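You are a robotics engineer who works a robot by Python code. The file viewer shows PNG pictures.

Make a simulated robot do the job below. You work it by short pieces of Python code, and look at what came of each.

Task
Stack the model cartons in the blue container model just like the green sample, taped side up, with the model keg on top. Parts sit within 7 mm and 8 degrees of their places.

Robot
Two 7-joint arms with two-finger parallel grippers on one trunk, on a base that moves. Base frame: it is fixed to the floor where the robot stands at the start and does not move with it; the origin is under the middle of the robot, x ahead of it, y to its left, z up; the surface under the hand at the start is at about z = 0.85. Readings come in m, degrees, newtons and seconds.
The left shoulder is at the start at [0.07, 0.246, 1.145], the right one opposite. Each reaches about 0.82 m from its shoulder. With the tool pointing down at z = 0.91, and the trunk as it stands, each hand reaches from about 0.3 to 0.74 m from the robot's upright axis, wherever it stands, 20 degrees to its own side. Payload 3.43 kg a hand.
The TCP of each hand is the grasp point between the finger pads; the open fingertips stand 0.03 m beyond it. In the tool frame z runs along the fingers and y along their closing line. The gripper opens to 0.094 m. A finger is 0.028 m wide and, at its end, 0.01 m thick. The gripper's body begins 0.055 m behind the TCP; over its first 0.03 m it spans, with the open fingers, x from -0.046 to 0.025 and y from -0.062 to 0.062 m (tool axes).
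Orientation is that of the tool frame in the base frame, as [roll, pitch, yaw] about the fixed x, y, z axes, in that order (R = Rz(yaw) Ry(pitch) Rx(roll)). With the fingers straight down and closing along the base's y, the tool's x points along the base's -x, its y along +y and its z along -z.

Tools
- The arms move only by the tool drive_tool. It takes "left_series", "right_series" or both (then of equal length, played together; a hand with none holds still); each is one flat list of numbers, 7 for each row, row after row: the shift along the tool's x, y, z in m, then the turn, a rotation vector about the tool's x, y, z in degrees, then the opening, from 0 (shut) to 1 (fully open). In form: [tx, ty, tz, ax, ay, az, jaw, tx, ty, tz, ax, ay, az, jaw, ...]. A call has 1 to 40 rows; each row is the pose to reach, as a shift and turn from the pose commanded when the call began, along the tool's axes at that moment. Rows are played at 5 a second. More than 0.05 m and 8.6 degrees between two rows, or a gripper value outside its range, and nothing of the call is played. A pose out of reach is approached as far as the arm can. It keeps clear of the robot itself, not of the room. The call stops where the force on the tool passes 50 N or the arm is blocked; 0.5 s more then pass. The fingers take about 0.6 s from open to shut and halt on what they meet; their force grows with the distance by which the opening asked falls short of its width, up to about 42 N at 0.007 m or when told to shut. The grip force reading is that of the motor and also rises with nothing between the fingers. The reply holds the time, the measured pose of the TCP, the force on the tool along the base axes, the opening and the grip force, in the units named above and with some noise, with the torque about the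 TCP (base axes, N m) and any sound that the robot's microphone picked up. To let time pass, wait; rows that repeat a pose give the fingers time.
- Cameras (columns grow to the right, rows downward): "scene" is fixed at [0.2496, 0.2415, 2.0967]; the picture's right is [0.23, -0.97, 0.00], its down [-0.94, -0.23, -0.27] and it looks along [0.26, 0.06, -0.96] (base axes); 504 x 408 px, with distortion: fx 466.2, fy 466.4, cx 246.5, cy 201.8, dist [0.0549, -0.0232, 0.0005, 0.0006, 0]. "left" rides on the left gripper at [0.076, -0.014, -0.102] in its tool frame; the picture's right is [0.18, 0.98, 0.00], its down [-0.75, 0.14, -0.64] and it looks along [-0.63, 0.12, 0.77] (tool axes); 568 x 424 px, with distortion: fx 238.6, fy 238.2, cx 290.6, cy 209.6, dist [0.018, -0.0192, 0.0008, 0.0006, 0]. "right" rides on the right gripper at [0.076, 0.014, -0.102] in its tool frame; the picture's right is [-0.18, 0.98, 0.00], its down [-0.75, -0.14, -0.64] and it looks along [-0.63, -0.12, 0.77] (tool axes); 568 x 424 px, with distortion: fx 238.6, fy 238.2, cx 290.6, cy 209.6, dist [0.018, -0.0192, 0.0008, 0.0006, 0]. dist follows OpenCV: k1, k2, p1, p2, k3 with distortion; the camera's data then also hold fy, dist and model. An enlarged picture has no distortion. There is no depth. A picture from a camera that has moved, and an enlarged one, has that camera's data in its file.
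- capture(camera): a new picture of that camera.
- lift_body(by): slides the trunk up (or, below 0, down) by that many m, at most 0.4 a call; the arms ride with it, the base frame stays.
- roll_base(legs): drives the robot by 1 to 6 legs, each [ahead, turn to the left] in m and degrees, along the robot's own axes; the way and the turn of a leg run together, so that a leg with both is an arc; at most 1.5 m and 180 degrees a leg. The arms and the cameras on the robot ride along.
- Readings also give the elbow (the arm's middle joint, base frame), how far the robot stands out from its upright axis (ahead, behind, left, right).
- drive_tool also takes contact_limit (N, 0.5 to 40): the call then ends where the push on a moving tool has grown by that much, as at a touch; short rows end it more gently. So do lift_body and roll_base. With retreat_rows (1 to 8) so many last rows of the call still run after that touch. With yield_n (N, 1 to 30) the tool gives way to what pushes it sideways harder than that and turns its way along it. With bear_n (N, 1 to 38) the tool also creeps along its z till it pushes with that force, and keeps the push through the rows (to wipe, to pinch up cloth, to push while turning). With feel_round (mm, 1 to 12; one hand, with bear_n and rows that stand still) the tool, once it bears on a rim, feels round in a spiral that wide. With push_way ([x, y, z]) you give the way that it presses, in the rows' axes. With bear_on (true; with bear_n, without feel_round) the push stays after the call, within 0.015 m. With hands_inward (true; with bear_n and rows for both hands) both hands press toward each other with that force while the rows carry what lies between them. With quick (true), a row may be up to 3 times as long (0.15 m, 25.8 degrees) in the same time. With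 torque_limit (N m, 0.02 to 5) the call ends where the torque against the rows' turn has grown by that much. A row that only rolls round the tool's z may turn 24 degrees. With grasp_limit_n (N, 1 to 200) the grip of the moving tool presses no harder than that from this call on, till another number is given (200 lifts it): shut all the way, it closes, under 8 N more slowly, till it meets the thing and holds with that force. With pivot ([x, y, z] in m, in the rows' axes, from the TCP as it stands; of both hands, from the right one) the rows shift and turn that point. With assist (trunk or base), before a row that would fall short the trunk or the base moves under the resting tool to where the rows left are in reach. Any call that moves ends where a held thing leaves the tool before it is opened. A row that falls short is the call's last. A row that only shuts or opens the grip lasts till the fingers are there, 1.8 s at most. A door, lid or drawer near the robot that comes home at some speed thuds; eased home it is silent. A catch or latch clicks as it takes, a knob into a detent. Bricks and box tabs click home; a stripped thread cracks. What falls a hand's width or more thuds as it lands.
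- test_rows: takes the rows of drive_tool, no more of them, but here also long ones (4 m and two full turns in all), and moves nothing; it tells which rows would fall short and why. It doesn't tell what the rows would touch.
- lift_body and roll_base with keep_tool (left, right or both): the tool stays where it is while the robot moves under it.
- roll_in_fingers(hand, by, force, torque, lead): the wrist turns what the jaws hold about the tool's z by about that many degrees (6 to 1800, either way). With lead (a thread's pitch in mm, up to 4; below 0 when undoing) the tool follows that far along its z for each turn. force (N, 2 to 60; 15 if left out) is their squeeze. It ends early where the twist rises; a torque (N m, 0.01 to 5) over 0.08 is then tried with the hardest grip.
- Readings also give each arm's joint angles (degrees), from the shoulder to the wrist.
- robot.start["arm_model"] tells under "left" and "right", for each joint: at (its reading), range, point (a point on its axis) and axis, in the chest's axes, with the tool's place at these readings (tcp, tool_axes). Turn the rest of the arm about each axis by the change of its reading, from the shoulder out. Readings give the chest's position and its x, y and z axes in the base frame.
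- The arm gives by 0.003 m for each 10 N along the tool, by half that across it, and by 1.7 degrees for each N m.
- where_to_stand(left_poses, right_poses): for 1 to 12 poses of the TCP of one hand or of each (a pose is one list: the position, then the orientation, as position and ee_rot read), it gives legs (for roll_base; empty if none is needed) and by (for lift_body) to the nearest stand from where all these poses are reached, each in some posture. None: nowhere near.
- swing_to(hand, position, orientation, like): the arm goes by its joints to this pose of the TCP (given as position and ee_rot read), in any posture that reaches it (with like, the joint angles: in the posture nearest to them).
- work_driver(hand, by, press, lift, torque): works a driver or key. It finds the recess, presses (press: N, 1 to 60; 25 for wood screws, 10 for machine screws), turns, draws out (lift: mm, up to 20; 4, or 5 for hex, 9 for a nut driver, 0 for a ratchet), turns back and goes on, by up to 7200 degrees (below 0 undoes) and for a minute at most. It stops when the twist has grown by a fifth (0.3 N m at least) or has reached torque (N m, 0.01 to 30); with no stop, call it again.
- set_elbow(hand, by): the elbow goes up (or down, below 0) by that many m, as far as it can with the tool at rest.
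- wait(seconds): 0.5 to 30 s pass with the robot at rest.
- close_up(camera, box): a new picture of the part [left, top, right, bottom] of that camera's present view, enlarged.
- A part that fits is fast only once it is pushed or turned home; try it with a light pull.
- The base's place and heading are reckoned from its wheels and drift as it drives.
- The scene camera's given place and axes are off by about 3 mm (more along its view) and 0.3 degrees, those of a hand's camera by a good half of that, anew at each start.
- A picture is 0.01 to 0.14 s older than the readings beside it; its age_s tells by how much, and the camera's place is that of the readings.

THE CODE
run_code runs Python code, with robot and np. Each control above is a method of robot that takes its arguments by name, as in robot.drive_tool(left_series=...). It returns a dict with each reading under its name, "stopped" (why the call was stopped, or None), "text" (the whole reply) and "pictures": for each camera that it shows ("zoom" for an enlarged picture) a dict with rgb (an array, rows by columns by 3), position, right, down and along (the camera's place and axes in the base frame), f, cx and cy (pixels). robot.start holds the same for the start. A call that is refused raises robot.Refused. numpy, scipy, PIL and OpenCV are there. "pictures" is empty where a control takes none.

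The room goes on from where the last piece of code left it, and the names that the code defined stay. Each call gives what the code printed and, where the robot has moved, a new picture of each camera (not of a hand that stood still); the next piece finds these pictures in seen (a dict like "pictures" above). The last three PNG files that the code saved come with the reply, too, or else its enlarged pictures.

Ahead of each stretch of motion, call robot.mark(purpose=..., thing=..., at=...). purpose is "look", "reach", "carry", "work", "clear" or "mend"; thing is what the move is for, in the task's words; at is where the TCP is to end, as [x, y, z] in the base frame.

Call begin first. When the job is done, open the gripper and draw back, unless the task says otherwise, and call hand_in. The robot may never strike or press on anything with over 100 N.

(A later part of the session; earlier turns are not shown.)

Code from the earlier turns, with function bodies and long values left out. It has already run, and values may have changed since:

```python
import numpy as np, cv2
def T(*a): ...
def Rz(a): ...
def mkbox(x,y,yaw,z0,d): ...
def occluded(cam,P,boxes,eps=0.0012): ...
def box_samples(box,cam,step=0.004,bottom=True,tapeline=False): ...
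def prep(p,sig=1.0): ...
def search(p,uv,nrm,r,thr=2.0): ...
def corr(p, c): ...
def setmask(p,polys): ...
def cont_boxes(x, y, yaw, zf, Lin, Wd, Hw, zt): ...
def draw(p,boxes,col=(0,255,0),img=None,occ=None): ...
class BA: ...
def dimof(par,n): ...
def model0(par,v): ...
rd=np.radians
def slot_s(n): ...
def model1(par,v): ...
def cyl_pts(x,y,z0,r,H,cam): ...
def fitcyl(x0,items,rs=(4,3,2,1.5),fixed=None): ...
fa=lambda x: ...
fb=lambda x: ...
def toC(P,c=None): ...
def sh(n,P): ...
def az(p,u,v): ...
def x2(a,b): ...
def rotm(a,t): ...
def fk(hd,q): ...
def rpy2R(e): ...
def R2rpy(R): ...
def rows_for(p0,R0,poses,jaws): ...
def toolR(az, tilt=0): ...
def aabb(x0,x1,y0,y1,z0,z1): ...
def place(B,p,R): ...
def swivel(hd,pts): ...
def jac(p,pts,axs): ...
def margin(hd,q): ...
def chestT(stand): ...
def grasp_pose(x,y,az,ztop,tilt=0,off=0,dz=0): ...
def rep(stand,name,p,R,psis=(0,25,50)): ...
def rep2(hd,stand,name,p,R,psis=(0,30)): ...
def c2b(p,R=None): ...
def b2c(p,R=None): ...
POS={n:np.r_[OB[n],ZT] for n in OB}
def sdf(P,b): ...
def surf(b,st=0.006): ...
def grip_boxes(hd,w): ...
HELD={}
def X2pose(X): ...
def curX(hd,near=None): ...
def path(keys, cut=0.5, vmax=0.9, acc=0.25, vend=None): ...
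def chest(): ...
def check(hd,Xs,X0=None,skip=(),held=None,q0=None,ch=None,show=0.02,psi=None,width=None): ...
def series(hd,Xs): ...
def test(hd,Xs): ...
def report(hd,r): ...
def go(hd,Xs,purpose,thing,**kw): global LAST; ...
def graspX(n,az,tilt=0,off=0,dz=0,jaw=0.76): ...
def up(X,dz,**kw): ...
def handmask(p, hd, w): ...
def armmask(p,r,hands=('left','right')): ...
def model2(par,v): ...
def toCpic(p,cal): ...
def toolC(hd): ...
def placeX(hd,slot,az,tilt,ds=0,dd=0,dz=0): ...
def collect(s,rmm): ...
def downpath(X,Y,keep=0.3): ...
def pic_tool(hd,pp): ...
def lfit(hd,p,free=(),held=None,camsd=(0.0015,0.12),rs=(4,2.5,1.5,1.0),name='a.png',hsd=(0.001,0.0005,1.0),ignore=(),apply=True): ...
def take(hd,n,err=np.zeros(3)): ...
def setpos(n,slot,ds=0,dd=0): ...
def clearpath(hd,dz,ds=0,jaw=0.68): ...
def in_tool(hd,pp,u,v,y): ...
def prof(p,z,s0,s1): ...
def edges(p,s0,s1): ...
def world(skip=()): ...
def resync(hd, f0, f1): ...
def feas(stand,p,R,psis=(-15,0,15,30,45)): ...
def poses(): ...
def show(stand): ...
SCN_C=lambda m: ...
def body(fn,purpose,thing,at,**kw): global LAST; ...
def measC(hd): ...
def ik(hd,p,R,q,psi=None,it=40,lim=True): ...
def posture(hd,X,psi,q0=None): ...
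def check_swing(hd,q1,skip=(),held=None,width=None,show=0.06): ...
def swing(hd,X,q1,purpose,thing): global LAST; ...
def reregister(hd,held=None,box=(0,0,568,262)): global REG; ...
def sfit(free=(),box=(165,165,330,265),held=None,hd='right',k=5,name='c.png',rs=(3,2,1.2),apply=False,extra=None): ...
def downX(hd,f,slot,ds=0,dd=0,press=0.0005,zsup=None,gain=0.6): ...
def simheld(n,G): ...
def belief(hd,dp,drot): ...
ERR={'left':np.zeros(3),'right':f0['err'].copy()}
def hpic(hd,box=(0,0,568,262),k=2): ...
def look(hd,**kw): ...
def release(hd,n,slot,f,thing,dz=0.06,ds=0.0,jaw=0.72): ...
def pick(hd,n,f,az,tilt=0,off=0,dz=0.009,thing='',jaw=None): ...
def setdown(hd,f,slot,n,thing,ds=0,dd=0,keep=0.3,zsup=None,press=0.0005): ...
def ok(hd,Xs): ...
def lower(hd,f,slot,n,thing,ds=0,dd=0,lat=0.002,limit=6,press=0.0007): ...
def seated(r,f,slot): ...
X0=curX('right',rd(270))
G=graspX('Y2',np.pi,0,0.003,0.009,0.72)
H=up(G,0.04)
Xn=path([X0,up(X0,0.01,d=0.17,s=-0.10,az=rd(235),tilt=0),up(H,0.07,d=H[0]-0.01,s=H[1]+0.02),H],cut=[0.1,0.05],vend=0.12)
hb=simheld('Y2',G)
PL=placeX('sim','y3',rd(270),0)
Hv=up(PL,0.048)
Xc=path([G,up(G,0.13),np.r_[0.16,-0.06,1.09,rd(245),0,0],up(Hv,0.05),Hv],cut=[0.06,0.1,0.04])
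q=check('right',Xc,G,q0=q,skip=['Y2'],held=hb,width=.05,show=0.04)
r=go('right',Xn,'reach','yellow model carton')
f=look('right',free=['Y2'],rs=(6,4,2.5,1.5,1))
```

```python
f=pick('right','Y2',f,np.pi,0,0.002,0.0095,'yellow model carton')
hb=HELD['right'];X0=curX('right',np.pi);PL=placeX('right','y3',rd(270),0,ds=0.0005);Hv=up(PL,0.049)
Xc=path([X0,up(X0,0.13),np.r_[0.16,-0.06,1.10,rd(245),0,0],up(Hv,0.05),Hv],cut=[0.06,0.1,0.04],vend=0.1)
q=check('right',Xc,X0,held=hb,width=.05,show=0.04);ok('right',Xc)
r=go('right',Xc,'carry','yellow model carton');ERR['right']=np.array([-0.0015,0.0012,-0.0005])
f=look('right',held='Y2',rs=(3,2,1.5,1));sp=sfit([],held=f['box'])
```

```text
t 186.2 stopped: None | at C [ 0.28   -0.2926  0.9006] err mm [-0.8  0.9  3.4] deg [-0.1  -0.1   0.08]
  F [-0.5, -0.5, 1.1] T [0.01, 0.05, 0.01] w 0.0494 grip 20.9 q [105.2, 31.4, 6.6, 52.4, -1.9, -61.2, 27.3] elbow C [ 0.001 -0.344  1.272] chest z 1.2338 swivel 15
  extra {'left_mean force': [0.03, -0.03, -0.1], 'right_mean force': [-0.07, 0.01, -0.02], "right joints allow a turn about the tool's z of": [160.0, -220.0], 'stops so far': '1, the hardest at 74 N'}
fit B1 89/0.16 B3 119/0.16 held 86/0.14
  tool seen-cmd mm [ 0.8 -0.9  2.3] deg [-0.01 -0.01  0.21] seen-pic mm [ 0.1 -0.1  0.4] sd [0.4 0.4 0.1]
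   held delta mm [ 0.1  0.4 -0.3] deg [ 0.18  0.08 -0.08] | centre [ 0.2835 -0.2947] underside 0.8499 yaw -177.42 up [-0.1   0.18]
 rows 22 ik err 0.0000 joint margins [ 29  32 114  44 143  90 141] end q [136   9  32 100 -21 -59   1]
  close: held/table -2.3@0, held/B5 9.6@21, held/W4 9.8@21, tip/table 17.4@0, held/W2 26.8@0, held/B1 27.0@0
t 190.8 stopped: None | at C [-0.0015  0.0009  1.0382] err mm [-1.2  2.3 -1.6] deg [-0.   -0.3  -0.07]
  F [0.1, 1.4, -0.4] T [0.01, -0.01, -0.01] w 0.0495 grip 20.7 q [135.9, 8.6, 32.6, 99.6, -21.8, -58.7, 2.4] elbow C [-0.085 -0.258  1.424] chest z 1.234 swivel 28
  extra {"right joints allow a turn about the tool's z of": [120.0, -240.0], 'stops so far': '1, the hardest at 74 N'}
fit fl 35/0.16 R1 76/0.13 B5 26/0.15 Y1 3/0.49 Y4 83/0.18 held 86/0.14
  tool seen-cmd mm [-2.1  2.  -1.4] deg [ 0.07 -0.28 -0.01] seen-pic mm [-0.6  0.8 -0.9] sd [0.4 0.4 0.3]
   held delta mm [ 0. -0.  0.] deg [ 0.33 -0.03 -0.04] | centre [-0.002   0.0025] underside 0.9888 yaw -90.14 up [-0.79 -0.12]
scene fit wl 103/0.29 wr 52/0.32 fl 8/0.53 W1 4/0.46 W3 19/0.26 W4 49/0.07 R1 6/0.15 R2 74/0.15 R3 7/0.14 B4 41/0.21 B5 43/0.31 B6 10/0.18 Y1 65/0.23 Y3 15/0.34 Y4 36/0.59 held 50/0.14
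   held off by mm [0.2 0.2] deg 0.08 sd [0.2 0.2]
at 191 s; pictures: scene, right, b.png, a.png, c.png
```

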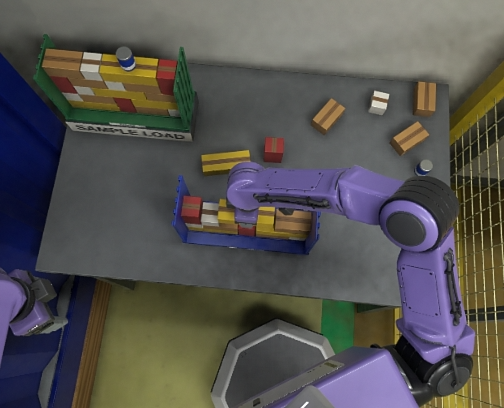

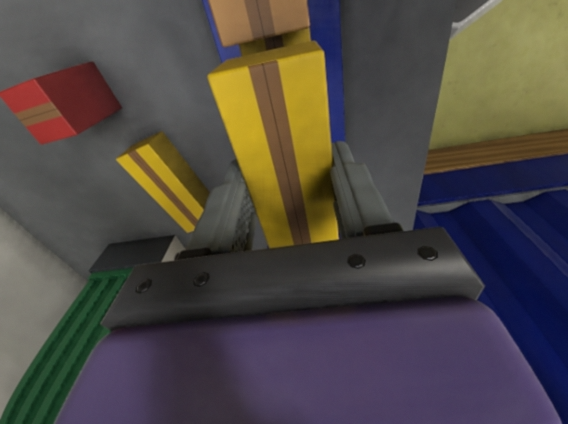

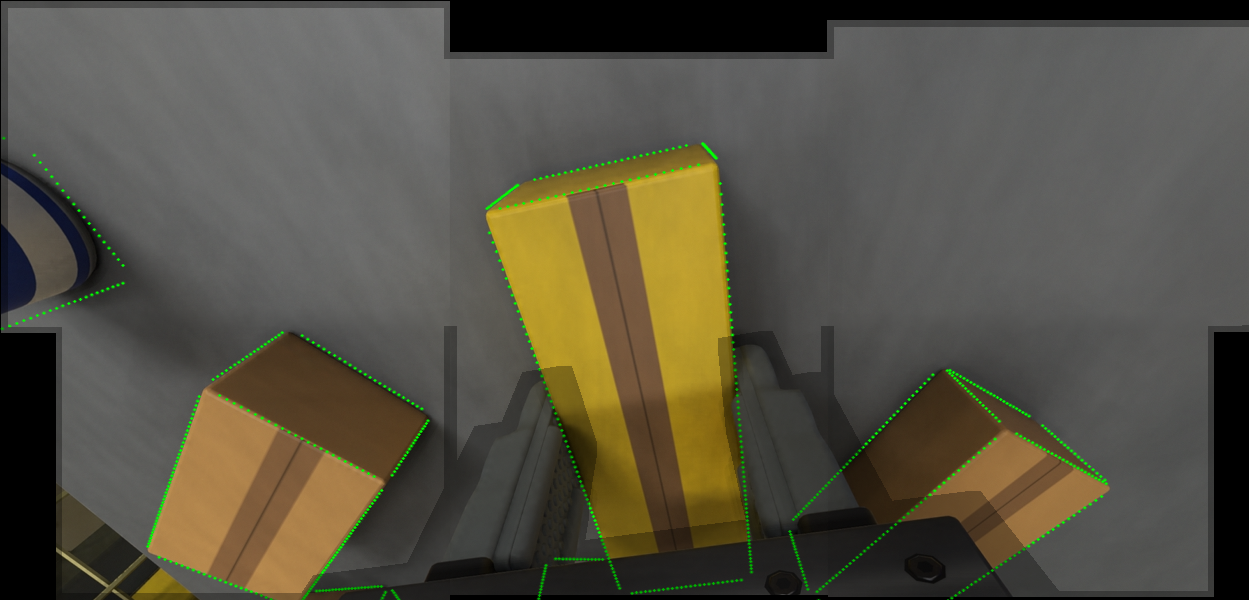

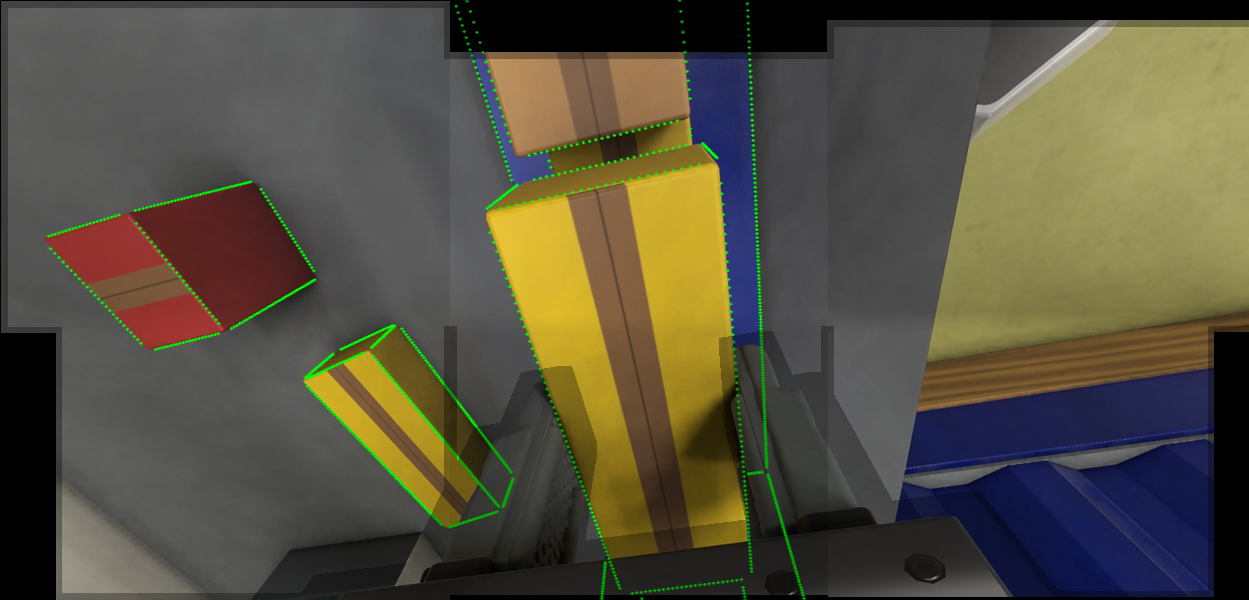

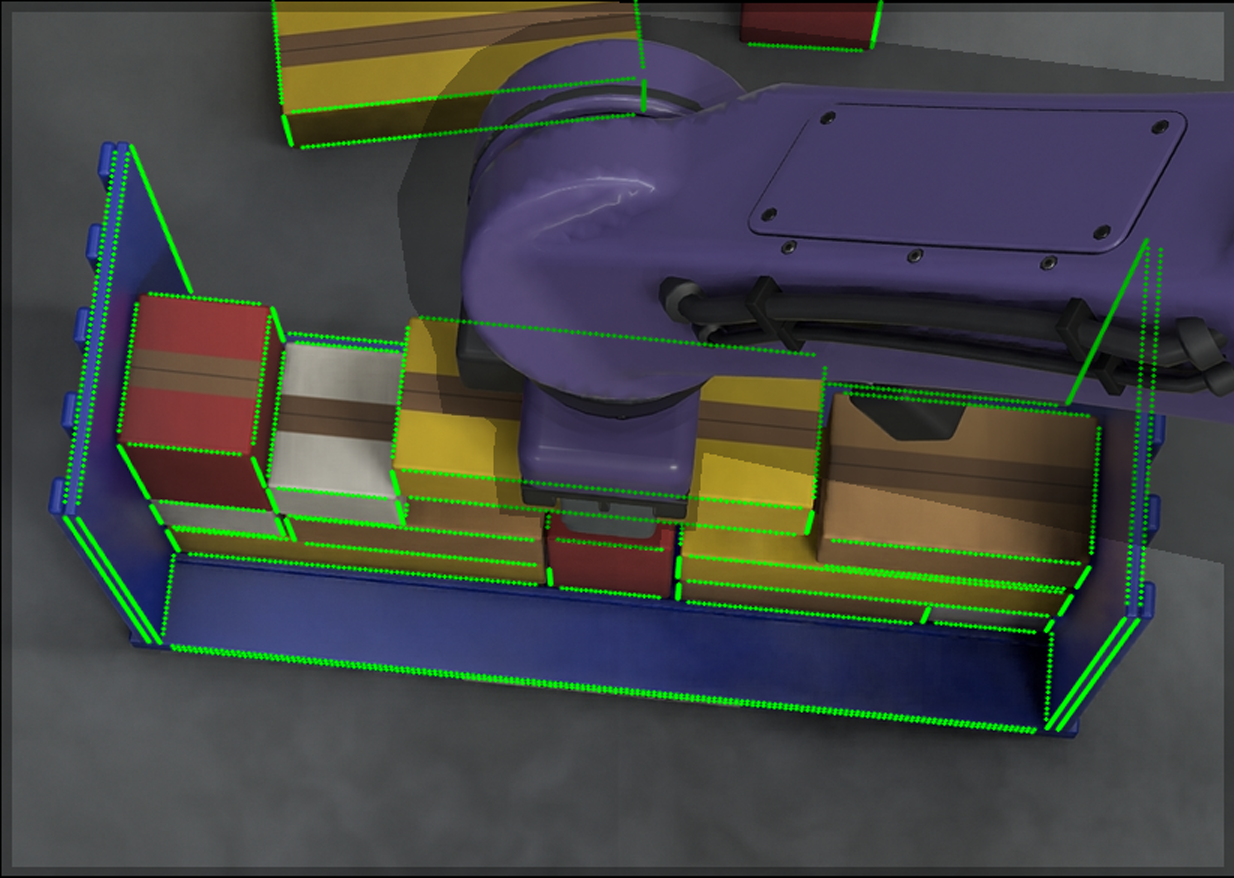

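```python
f0=f
r,f=lower('right',f,'y3','Y2','yellow model carton',ds=0.0004,dd=-0.0004);seated(r,f,'y3')
f=release('right','Y2','y3',f,'yellow model carton',0.055,0.0)
X0=curX('right',rd(270))
G=graspX('R1',np.pi,0,0.0,0.009,0.72);H=up(G,0.04)
Xn=path([X0,up(H,0.08,d=H[0]-0.02),H],cut=[0.07],vend=0.12)
q=check('right',Xn,X0,show=0.04);test('right',Xn);q=check('right',path([H,G]),H,q0=q,show=0.04)
hb=simheld('R1',G);PL=placeX('sim','r4',rd(270),0);Hv=up(PL,0.010,s=PL[1]+0.007)
Xc=path([G,up(G,0.2,d=G[0]-0.03),up(Hv,0.05,s=Hv[1]+0.025,d=0.01),Hv],cut=[0.1,0.04])
q=check('right',Xc,G,q0=q,skip=['R1'],held=hb,width=.05,show=0.04);q=check('right',path([Hv,PL]),Hv,q0=q,skip=['R1'],held=hb,width=.068,show=0.03)
```

```text
shift mm [  1.6  -2.  -48.3] turn [ 0.08 -0.07]
t 193.9 stopped: None | at C [ 0.0009 -0.0016  0.9913] err mm [-0.3  1.8 -0.1] deg [ 0.07 -0.2  -0.15]
  F [-0.7, 0.3, -1.6] T [0.03, 0.04, 0.02] w 0.0495 grip 20.7 q [130.3, 7.3, 30.7, 99.0, -27.0, -52.4, 2.2] elbow C [-0.071 -0.242  1.4  ] chest z 1.2339 swivel 28
  extra {'left_mean force': [-0.42, -0.03, -0.41], 'right_mean force': [-0.05, -0.17, -0.55], "right joints allow a turn about the tool's z of": [120.0, -210.0], 'stops so far': '1, the hardest at 74 N'}
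fit fl 22/0.11 R1 58/0.09 B5 29/0.14 Y4 84/0.23 held 45/0.05
  tool seen-cmd mm [-1.4  0.9 -0.5] deg [ 0.18 -0.3  -0.08] seen-pic mm [ 0.7 -1.1  0.9] sd [0.3 0.3 0.2]
   held delta mm [0.2 0.1 0.1] deg [ 0.04 -0.2  -0.14] | centre [ 0.0004 -0.0009] underside 0.9414 yaw -90.26 up [-0.85  0.04]
t 195.8 stopped: None | at C [ 0.0009 -0.0007  1.0461] err mm [-0.3  2.7 -0.3] deg [ 0.07 -0.3  -0.15]
  F [1.2, 0.2, 0.3] T [-0.01, 0.0, -0.01] w 0.0677 grip 0.0 q [136.6, 9.4, 32.7, 99.6, -21.5, -59.9, 2.3] elbow C [-0.085 -0.263  1.426] chest z 1.2339 swivel 28
  extra {"right joints allow a turn about the tool's z of": [120.0, -240.0], 'stops so far': '1, the hardest at 74 N'}
fit wl 16/0.10 fl 78/0.23 W4 18/0.52 R1 76/0.17 B5 27/0.12 Y2 120/0.14 Y4 73/0.31
  tool seen-cmd mm [-1.5  1.7 -1.3] deg [ 0.11 -0.35  0.01] seen-pic mm [-0.1  0.8 -0.8] sd [0.3 0.3 0.2]
   Y2 moved mm [-0.4 -0.3] deg -0.2 now [ 0.     -0.0012] 89.8 sd [0.2 0.2]
 rows 19 ik err 0.0000 joint margins [ 33  29 114  44 143  93 118] end q [111   6  10  53   6 -70  53]
  close: tip/R1 21.0@18, tip/Y2 35.8@1
  test: every row is in reach
 rows 5 ik err 0.0000 joint margins [ 59  29 137  48 158  94 119] end q [106   6  10  50   5 -67  52]
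  close: tip/R1 8.8@2, fin/R1 12.6@4, tip/Y4 28.2@4
 rows 20 ik err 0.0000 joint margins [ 15  29 122  23 135  87 116] end q [154  29  22 121 -29 -62   0]
  close: held/table 0.0@0, held/wr 9.0@19, held/B5 10.0@19, tip/wr 16.5@19, fin/wr 19.2@19, tip/Y4 35.1@0, held/Y4 38.2@3, held/Y2 39.2@18
 rows 3 ik err 0.0000 joint margins [ 16  52 125  22 133 102 171] end q [154  30  21 122 -31 -60  -1]
  close: held/B5 -0.0@2, held/wr 2.0@2, fin/wr 8.2@2, tip/wr 9.5@2
at 196 s; pictures: scene, right, a.png, b.png
```

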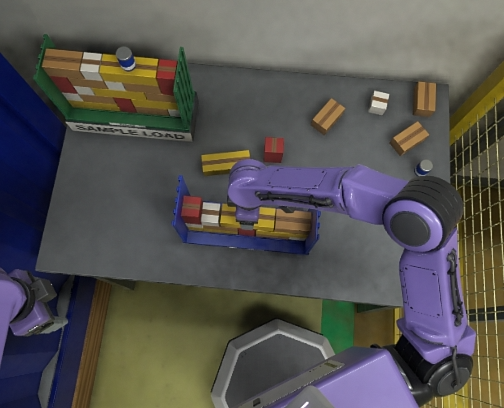

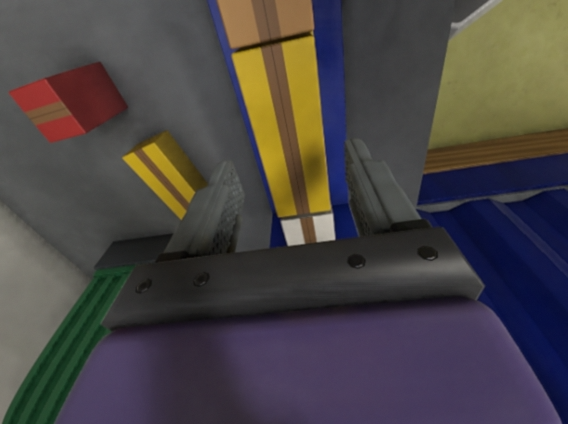

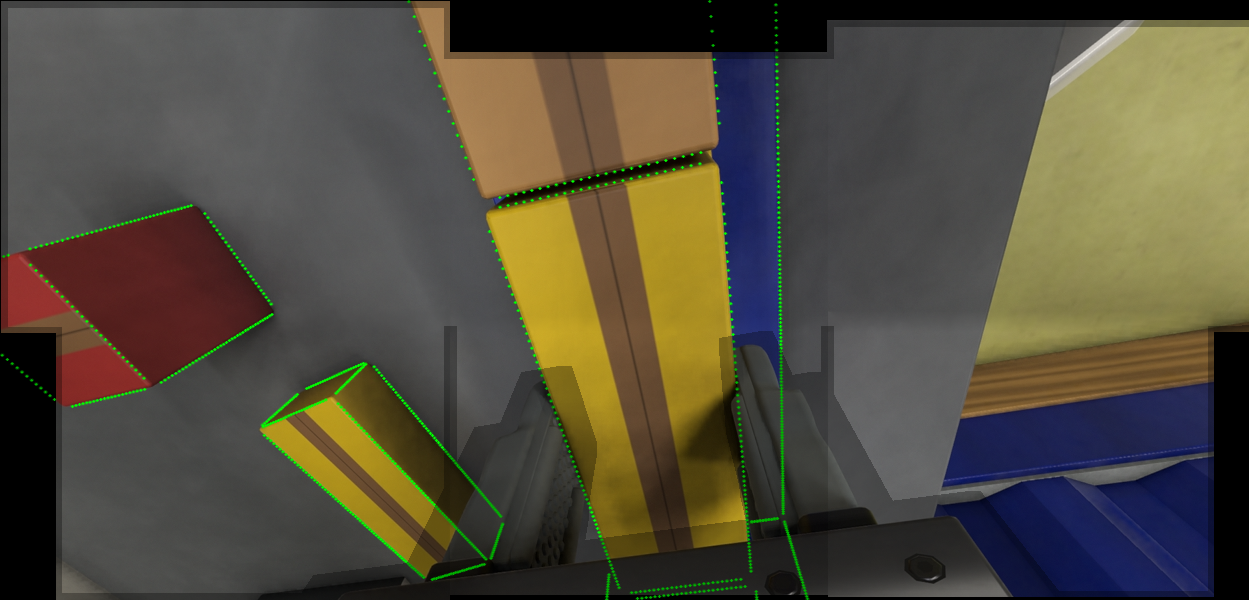

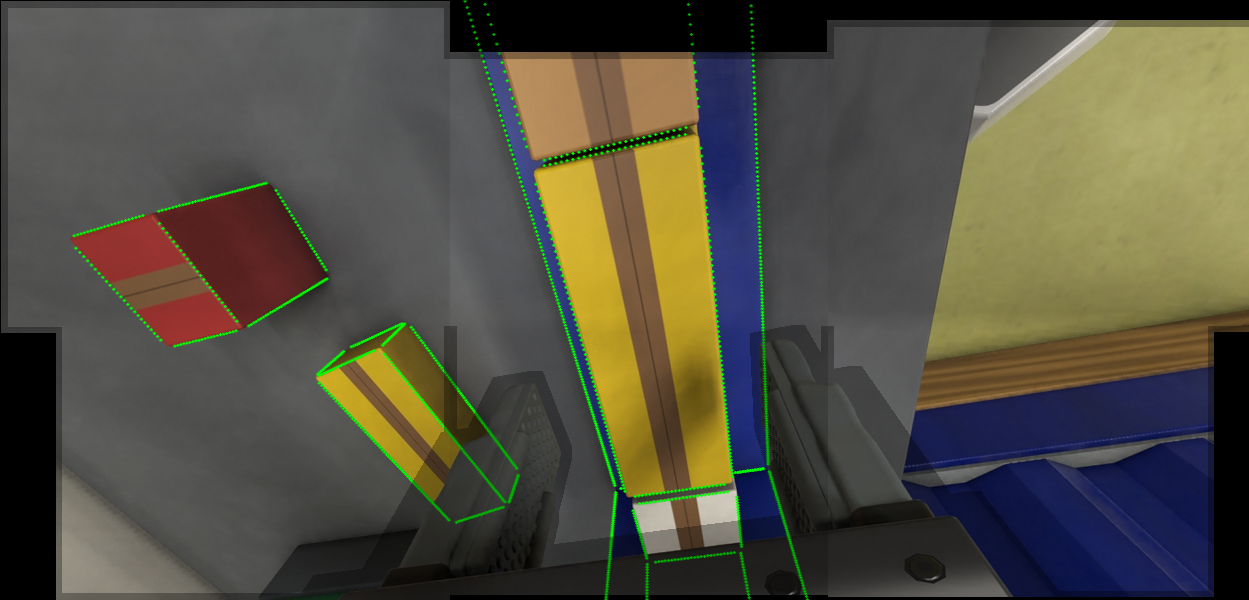

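```python
r=go('right',Xn,'reach','red model carton');ERR['right']=np.array([0.0,0.0,0.0])
f=look('right',free=['R1'],rs=(6,4,2.5,1.5,1))
```

```text
t 199.9 stopped: None | at C [ 0.2172 -0.0505  0.9793] err mm [1.4 1.3 1. ] deg [ 0.11 -0.3  -0.13]
  F [-0.5, -0.1, -0.2] T [0.0, -0.02, -0.03] w 0.0677 grip 0.1 q [111.5, 5.3, 9.5, 52.6, 6.6, -69.9, 53.1] elbow C [-0.036 -0.221  1.314] chest z 1.2337 swivel 11
  extra {"right joints allow a turn about the tool's z of": [130.0, -250.0], 'stops so far': '1, the hardest at 74 N'}
fit W2 14/0.47 R1 128/0.11 B3 58/0.19 Y4 166/0.16
  tool seen-cmd mm [ 2.   0.1 -0.1] deg [ 0.14 -0.19  0.1 ] seen-pic mm [ 2.   0.1 -0.1] sd [0.3 0.4 0.2]
   R1 moved mm [0.5 0.5] deg 0.2 now [ 0.2163 -0.0513] 2.2 sd [0.2 0.2]
at 200 s; pictures: scene, right, a.png
```

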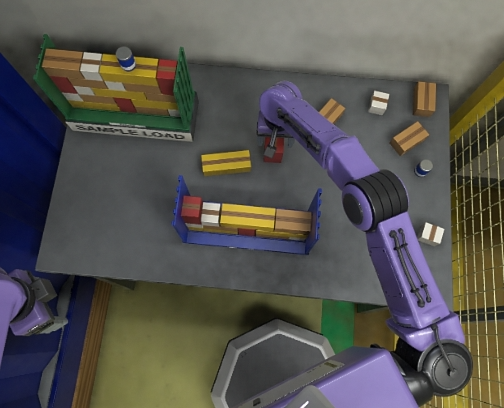

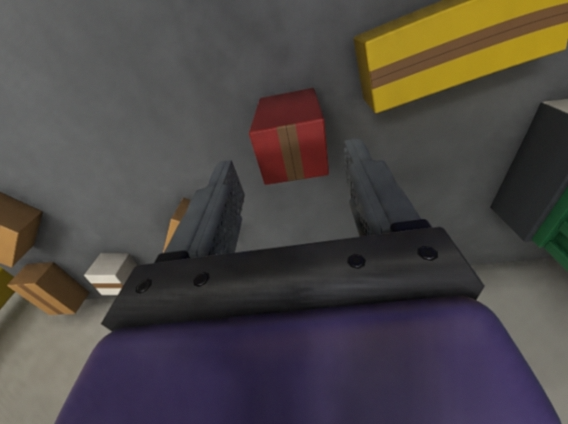

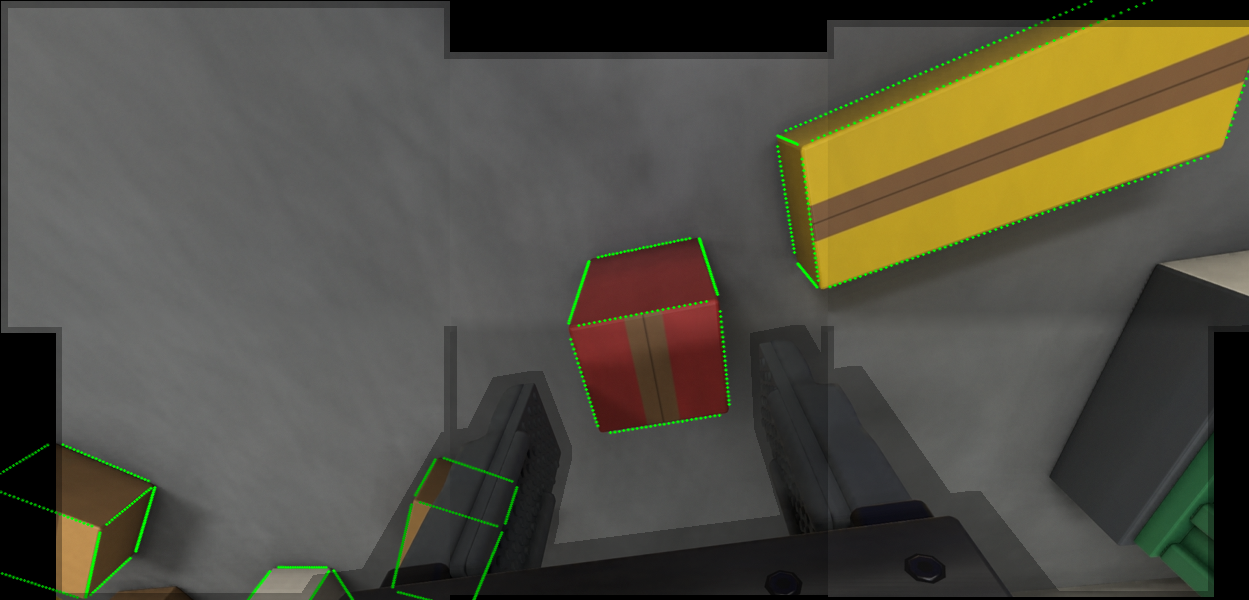

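```python
f=pick('right','R1',f,np.pi,0,-0.001,0.0095,'red model carton')
hb=HELD['right'];X0=curX('right',np.pi);PL=placeX('right','r4',rd(270),0);Hv=up(PL,0.011,s=PL[1]+0.007)
Xc=path([X0,up(X0,0.2,d=X0[0]-0.03),up(Hv,0.05,s=Hv[1]+0.025,d=0.01),Hv],cut=[0.1,0.04],vend=0.1)
q=check('right',Xc,X0,held=hb,width=.05,show=0.04);ok('right',Xc)
r=go('right',Xc,'carry','red model carton');ERR['right']=np.array([-0.0015,0.0012,-0.0008])
f=look('right',held='R1',rs=(3,2,1.5,1));sp=sfit(['Y2'],held=f['box'])
```

```text
t 203.7 stopped: None | at C [ 0.2152 -0.0498  0.9393] err mm [-0.1  1.6  0.4] deg [ 0.01 -0.3  -0.31]
  F [0.7, -0.5, 0.3] T [0.01, -0.01, 0.0] w 0.0493 grip 20.1 q [106.4, 4.6, 9.2, 50.0, 6.0, -66.8, 51.9] elbow C [-0.029 -0.217  1.289] chest z 1.2337 swivel 10
  extra {'left_mean force': [0.14, -0.2, 0.0], 'right_mean force': [0.07, 0.08, 0.2], "right joints allow a turn about the tool's z of": [130.0, -250.0], 'stops so far': '1, the hardest at 74 N'}
fit B1 12/0.53 B3 22/0.12 Y4 152/0.18 held 90/0.05
  tool seen-cmd mm [0.5 0.4 1. ] deg [ 0.05 -0.26 -0.17] seen-pic mm [-1.6  0.3  1.1] sd [0.4 0.4 0.3]
   held delta mm [-1.1  0.4 -1.2] deg [ 0.02 -0.25 -0.01] | centre [ 0.2161 -0.0512] underside 0.8497 yaw -177.94 up [-0.02 -0.02]
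 rows 23 ik err 0.0000 joint margins [ 14  28 122  23 137  87 117] end q [155  28  22 121 -27 -61  -2]
  close: held/table -1.2@0, held/wr 8.8@22, held/B5 10.9@22, tip/wr 16.4@22, fin/wr 20.9@22, tip/Y4 35.0@0, held/Y4 38.0@3, held/Y2 39.7@20
t 208.5 stopped: None | at C [-0.0003 -0.1251  1.0823] err mm [0.  3.  0.1] deg [-0.2  -0.1  -0.27]
  F [-0.4, 1.0, -0.5] T [-0.01, 0.03, -0.03] w 0.0493 grip 20.5 q [154.4, 28.2, 22.8, 120.5, -28.2, -61.9, 0.0] elbow C [-0.105 -0.381  1.46 ] chest z 1.2345 swivel 34
  extra {"right joints allow a turn about the tool's z of": [190.0, -210.0], 'stops so far': '1, the hardest at 74 N'}
fit wr 38/0.04 fl 10/0.31 B1 74/0.27 Y2 10/0.29 Y4 10/0.30 held 38/0.08
  tool seen-cmd mm [-1.9  1.4 -0.3] deg [-0.19 -0.17 -0.06] seen-pic mm [-0.4  0.2  0.5] sd [0.6 0.3 0.6]
   held delta mm [-0. -0. -0.] deg [-0.09  0.52 -0.05] | centre [-0.0018 -0.1268] underside 0.9917 yaw -90.11 up [-0.11 -0.08]
scene fit wl 103/0.24 wr 53/0.27 fl 17/0.41 W1 4/0.58 W3 19/0.21 W4 66/0.12 R2 73/0.18 R3 12/0.45 B4 41/0.21 B5 45/0.29 B6 10/0.24 Y1 64/0.18 Y2 112/0.09 Y3 15/0.29 Y4 79/0.24 held 25/0.10
   Y2 moved mm [0.5 0.5] deg -0.0 now [ 0.0005 -0.0007] sd [0.1 0.2]
   held off by mm [ 0.7 -0.2] deg -0.42 sd [0.3 0.3]
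at 208 s; pictures: scene, right, b.png, a.png, c.png
```

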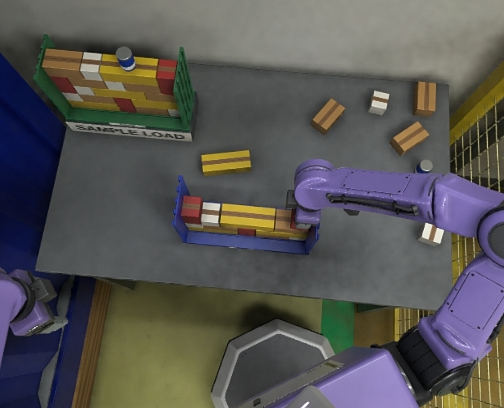

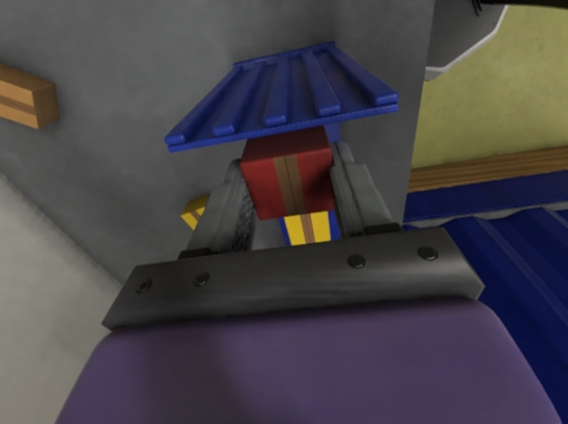

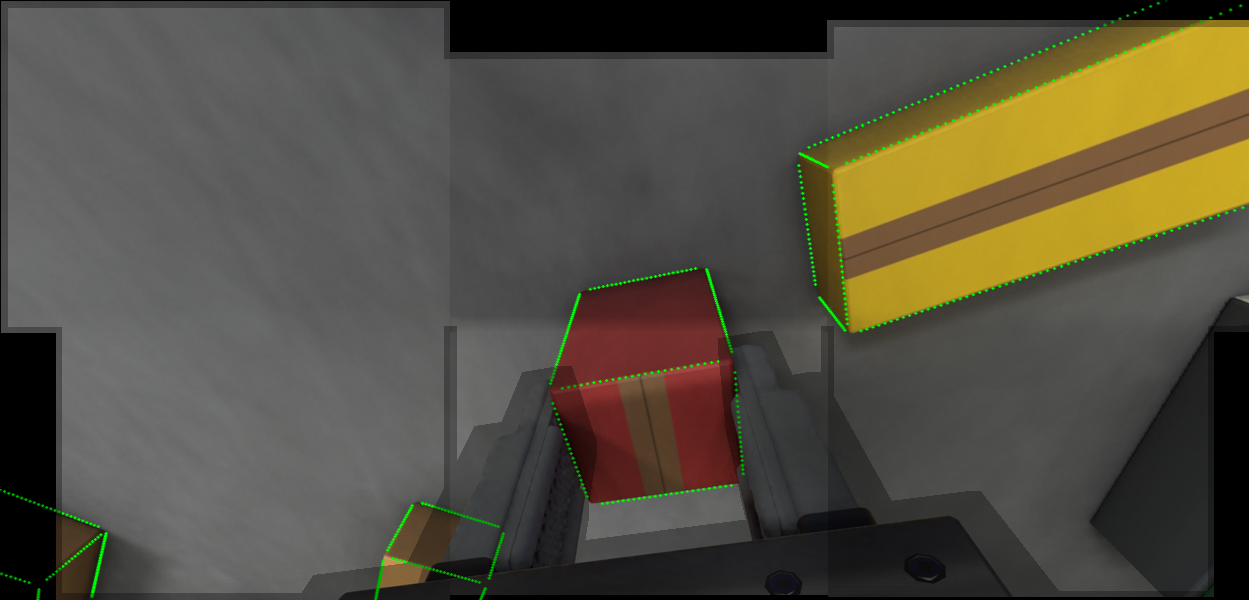

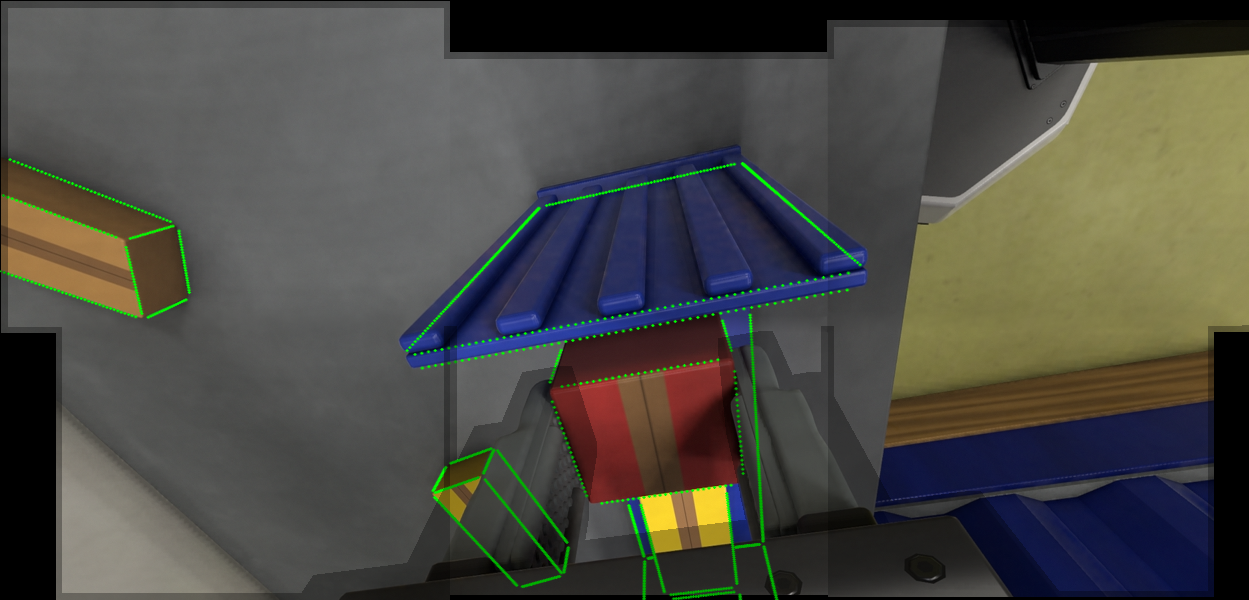

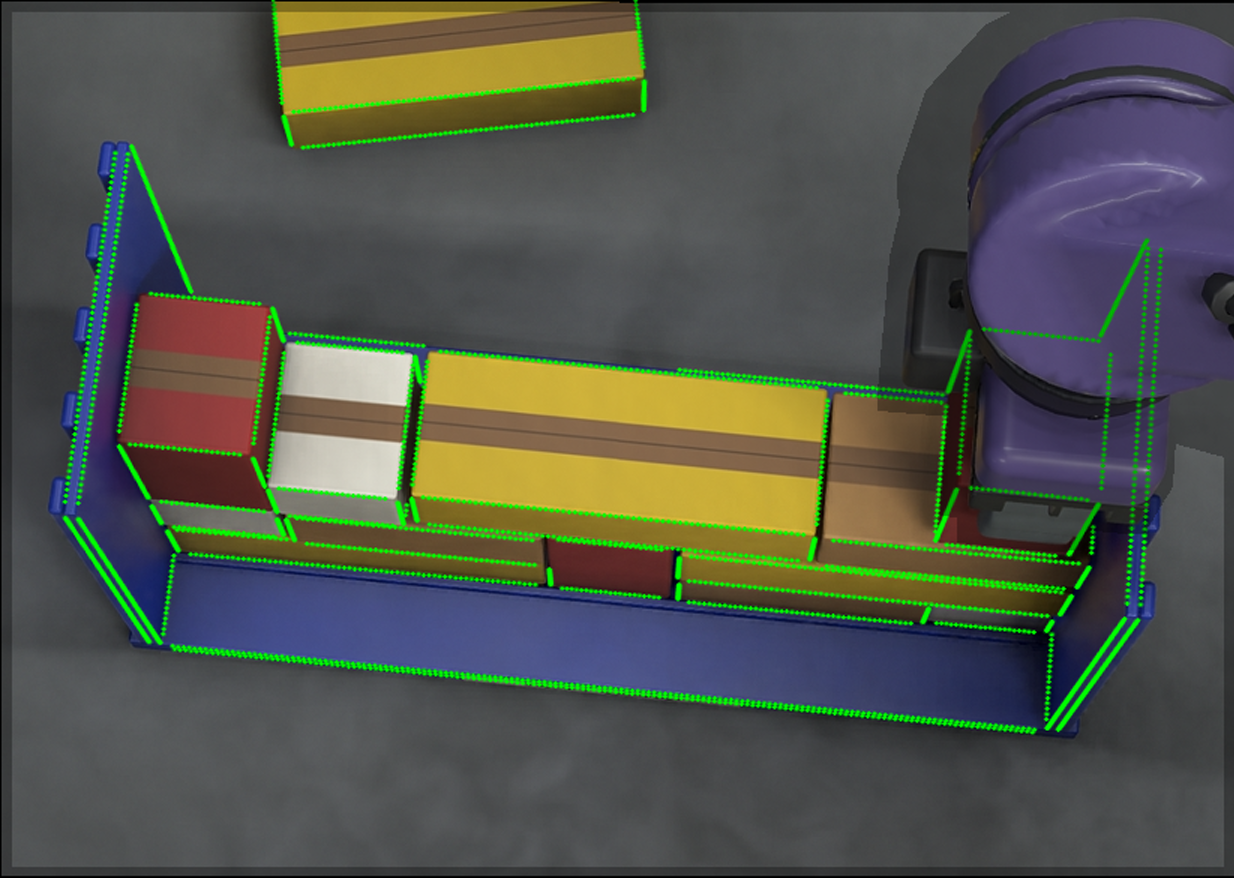

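```python
POS['Y2'][:2]=[0.0003,-0.0008]
f['box']=(f['box'][0]+[0.0005,-0.0001,0],*f['box'][1:]);f0=f
r,f=setdown('right',f,'r4','R1','red model carton',ds=-0.0005,dd=-0.0003,press=0.0007);seated(r,f,'r4')
f=release('right','R1','r4',f,'red model carton',0.05,0.004)
X0=curX('right',rd(270))
for az0,az1 in((310,270),(130,90)):
    G=graspX('B3',rd(az0),0,0.0,0.0095,0.72);H=up(G,0.04)
    Xn=path([X0,up(X0,0.005,d=0.16,s=-0.2,az=(X0[3]+G[3])/2),up(H,0.08,d=H[0]-0.01,s=H[1]+0.02),H],cut=[0.1,0.06],vend=0.12)
    q=check('right',Xn,X0,show=0.08);test('right',Xn);q=check('right',path([H,G]),H,q0=q,show=0.08)
    hb=simheld('B3',G);PL=placeX('sim','b4b',rd(az1),0);Hv=up(PL,0.010,s=PL[1]+0.007)
    Xc=path([G,up(G,0.14),np.r_[0.17,-0.1,1.11,rd(az1+10),0,0],up(Hv,0.05,s=Hv[1]+0.025),Hv],cut=[0.06,0.1,0.04])
    q=check('right',Xc,G,q0=q,skip=['B3'],held=hb,width=.05,show=0.04)
```

```text
shift mm [  1.   -8.6 -11.4] turn [ 0.07 -0.05]
t 210.2 stopped: None | at C [ 0.0002 -0.1333  1.072 ] err mm [-0.4  3.4  1.2] deg [-0.05 -0.1  -0.34]
  F [0.3, -0.3, 1.9] T [0.03, 0.02, 0.04] w 0.0493 grip 20.4 q [154.0, 29.6, 21.7, 121.8, -30.9, -60.7, 0.3] elbow C [-0.098 -0.391  1.453] chest z 1.2342 swivel 35
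  extra {'left_mean force': [0.0, -0.12, 0.1], 'right_mean force': [0.09, -0.15, 1.33], "right joints allow a turn about the tool's z of": [200.0, -200.0], 'stops so far': '1, the hardest at 74 N'}
fit wr 25/0.04 fl 7/0.51 B1 73/0.30 Y2 10/0.29 Y4 5/0.31 held 16/0.02
  tool seen-cmd mm [-2.7  1.5  0.8] deg [-0.09 -0.16 -0.18] seen-pic mm [-0.8  0.1  1.1] sd [0.6 0.3 0.8]
   held delta mm [-0.  0.  0.] deg [-0.05 -0.01 -0.05] | centre [-0.0016 -0.1351] underside 0.9814 yaw -90.22 up [-0.05 -0.12]
t 212.1 stopped: None | at C [-0.0009 -0.1296  1.1216] err mm [-1.5  3.1  0.8] deg [-0.05 -0.1  -0.34]
  F [0.0, -0.1, 0.8] T [-0.02, 0.02, 0.04] w 0.0672 grip 0.0 q [159.6, 29.8, 23.5, 119.7, -22.6, -69.1, -0.1] elbow C [-0.12  -0.404  1.467] chest z 1.2342 swivel 35
  extra {"right joints allow a turn about the tool's z of": [190.0, -210.0], 'stops so far': '1, the hardest at 74 N'}
fit wr 23/0.02 fl 79/0.20 R1 44/0.13 B1 101/0.25 Y2 40/0.23 Y4 15/0.39
  tool seen-cmd mm [-2.7  2.2 -0.9] deg [-0.15 -0.13 -0.1 ] seen-pic mm [ 0.   0.7 -1.8] sd [0.4 0.3 0.3]
   R1 moved mm [0.5 0. ] deg -0.5 now [-0.0011 -0.1351] 89.5 sd [0.3 0.4]
 rows 18 ik err 0.0000 joint margins [ 10  53 115  24 129  79  72] end q [ 104   55   32   47  -28  -76 -100]
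  close: tip/B3 21.4@17, tip/wr 23.9@2, tip/K 26.7@17, tip/R1 30.4@1, fin/K 43.8@17, fin/B3 50.3@17, fin/wr 53.8@1, tip/B2 56.8@17, tip/table 59.3@17, fin/R1 60.4@1, tip/W2 61.7@17, upper/fence 68.9@10, fin/B2 71.1@17, fin/W2 72.2@17
  test: every row is in reach
 rows 5 ik err 0.0000 joint margins [ 66  76 113  40 136  88  68] end q [  96   53   34   42  -25  -73 -104]
  close: tip/B3 8.8@2, fin/B3 13.0@4, tip/table 19.3@4, fin/K 19.3@4, tip/K 25.0@1, fin/table 49.3@4, fin/B2 51.9@4, tip/B2 53.3@2, fin/W2 53.4@4, body/K 57.0@4, tip/W2 58.5@2, body/B3 64.5@4, lump/B3 67.5@4, lump/K 73.1@4, body/B2 76.4@4
 rows 20 ik err 0.0000 joint margins [ 26  39 113  33 132  76  68] end q [142  16  27 111 -26 -55   0]
  close: held/table 0.0@0, held/R1 8.9@19, held/B5 10.0@19, held/Y2 10.0@19, tip/table 19.3@0, fin/K 26.6@0, tip/B5 29.3@19, tip/Y2 29.3@19, tip/K 32.6@0, held/B2 37.2@0, fin/R1 37.4@19, tip/R1 37.6@15
 rows 26 ik err 0.0000 joint margins [ 10  48 124  24 141  95 107] end q [109  39  -7  47  13 -68  63]
  close: tip/B3 21.4@25, tip/wr 23.7@2, tip/K 26.7@25, tip/R1 30.4@1, fin/K 43.8@25, fin/B3 50.3@25, fin/wr 53.6@2, tip/B2 56.8@25, tip/table 59.3@25, fin/R1 60.4@1, tip/W2 61.7@25, fin/B2 71.1@25, fin/W2 72.2@25
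  test: every row is in reach
 rows 5 ik err 0.0000 joint margins [ 61  62 140  39 150  96 109] end q [101  40  -4  41  14 -67  62]
  close: tip/B3 8.8@2, fin/B3 13.0@4, tip/table 19.3@4, fin/K 19.3@4, tip/K 25.0@1, fin/table 49.3@4, fin/B2 51.9@4, tip/B2 53.3@2, fin/W2 53.4@4, body/K 57.0@4, tip/W2 58.5@2, body/B3 64.5@4, lump/B3 67.5@4, body/B2 76.4@4, lump/B2 78.3@4
 rows 20 ik err 0.0000 joint margins [ 15   4 132  33 131  90  35] end q [153 -18   6 111  32 -48 132]
  close: held/table 0.0@0, held/R1 8.9@19, held/B5 10.0@19, held/Y2 10.0@19, tip/table 19.3@0, fin/K 26.6@0, tip/B5 29.3@19, tip/Y2 29.3@19, tip/K 32.6@0, held/B2 37.2@0, fin/R1 37.4@19, tip/R1 37.6@15, lump/R1 38.3@19
at 212 s; pictures: scene, right, a.png, b.png
```

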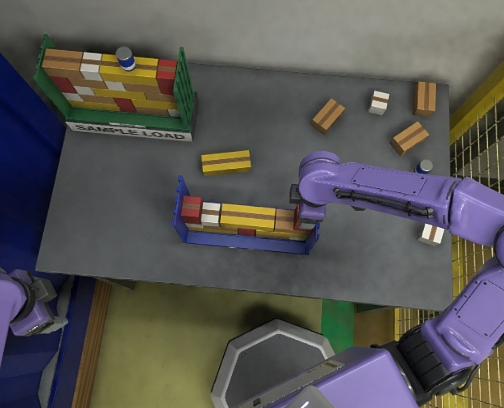

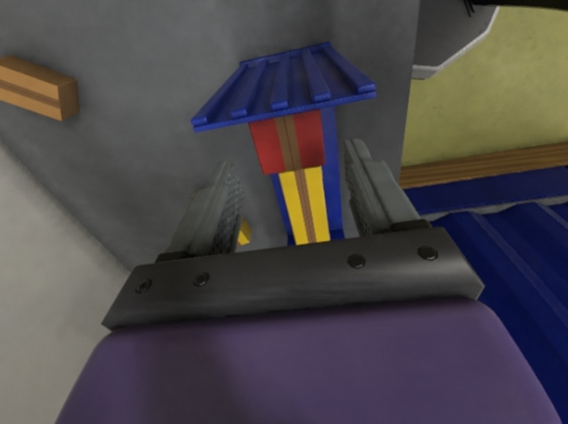

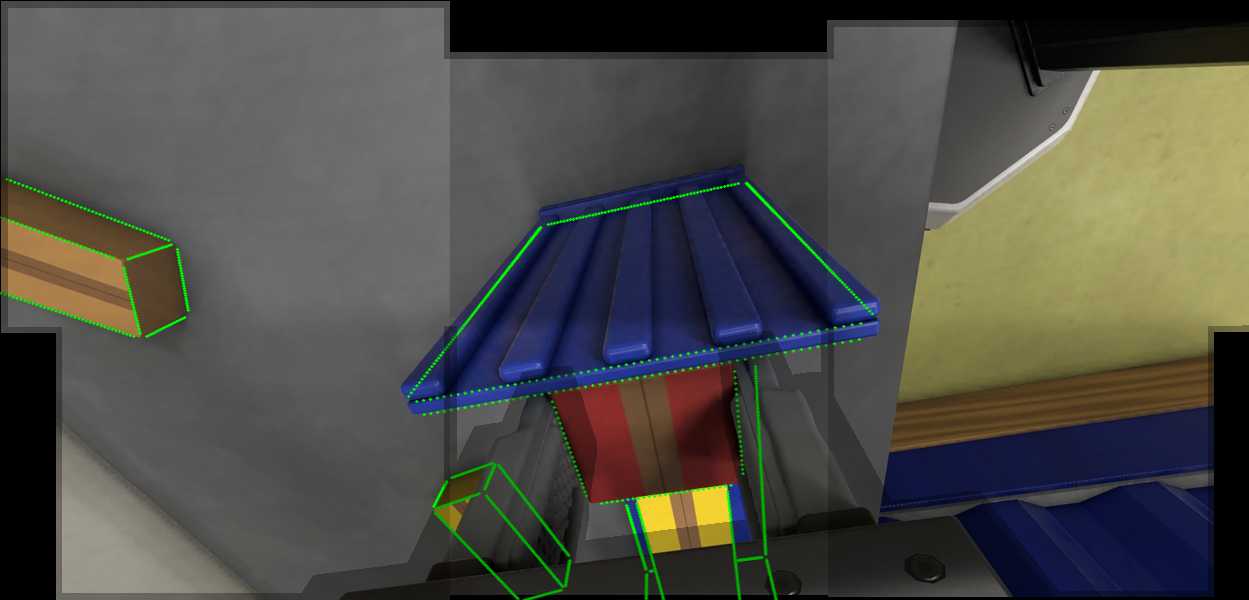

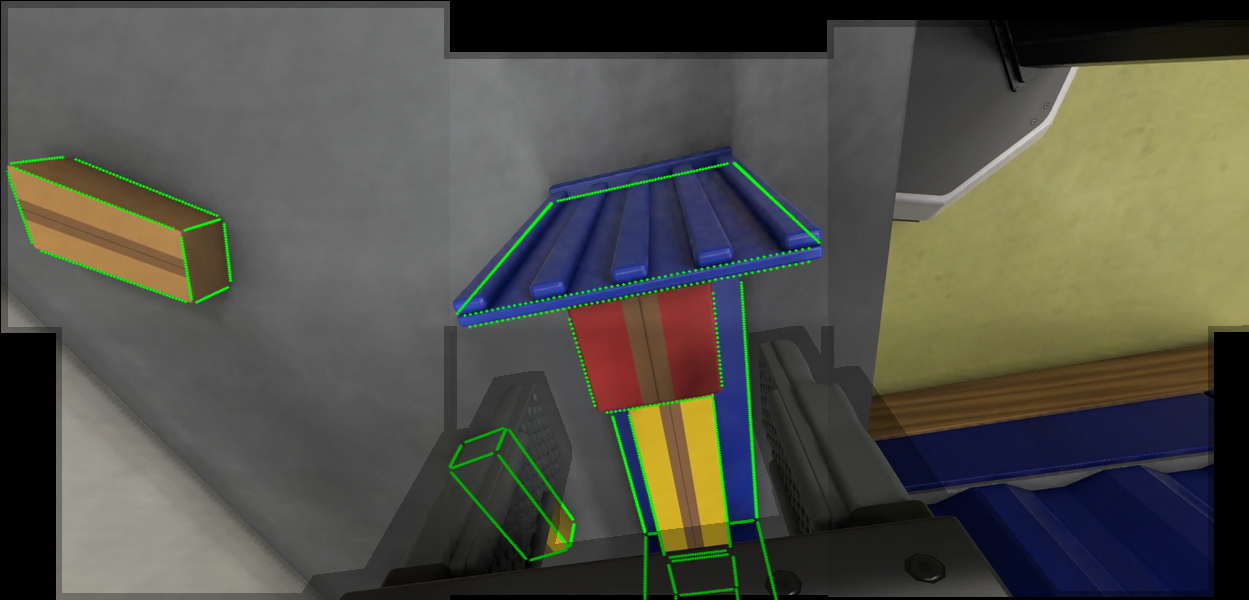

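```python
G=graspX('B3',rd(310),0,0.0,0.0095,0.72);H=up(G,0.04)
Xn=path([X0,up(X0,0.008,d=0.17,s=-0.19,az=(X0[3]+G[3])/2),up(H,0.08,d=H[0]-0.005,s=H[1]+0.02),H],cut=[0.1,0.06],vend=0.12)
q=check('right',Xn,X0,show=0.04);ok('right',Xn)
r=go('right',Xn,'reach','brown model carton');ERR['right']=np.array([0.0,0.0,0.001])
f=look('right',free=['B3'],rs=(6,4,2.5,1.5,1))
```

```text
rows 18 ik err 0.0000 joint margins [ 10  53 115  24 130  78  72] end q [ 104   55   32   47  -28  -77 -100]
  close: tip/B3 21.4@17, tip/wr 24.4@2, tip/K 26.7@17, tip/R1 30.5@1
t 215.8 stopped: None | at C [ 0.2927 -0.4268  0.939 ] err mm [-2.   2.1 -0. ] deg [-0.32 -0.4  -0.16]
  F [-0.1, 0.0, -0.2] T [0.01, 0.0, 0.02] w 0.0672 grip 0.0 q [106.7, 55.8, 29.9, 49.4, -28.7, -75.3, -98.7] elbow C [-0.017 -0.457  1.258] chest z 1.2338 swivel 44
  extra {"right joints allow a turn about the tool's z of": [300.0, -80.0], 'stops so far': '1, the hardest at 74 N'}
fit W2 123/0.08 W5 46/0.32 B1 8/0.20 B2 59/0.16 B3 132/0.13
  tool seen-cmd mm [-2.5  0.1  1.4] deg [-0.46 -0.36 -0.04] seen-pic mm [-2.5  0.1  0.4] sd [0.3 0.4 0.2]
   B3 moved mm [ 0.2 -0.2] deg 0.2 now [ 0.2949 -0.4291] -50.0 sd [0.2 0.2]
at 216 s; pictures: scene, right, a.png
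```

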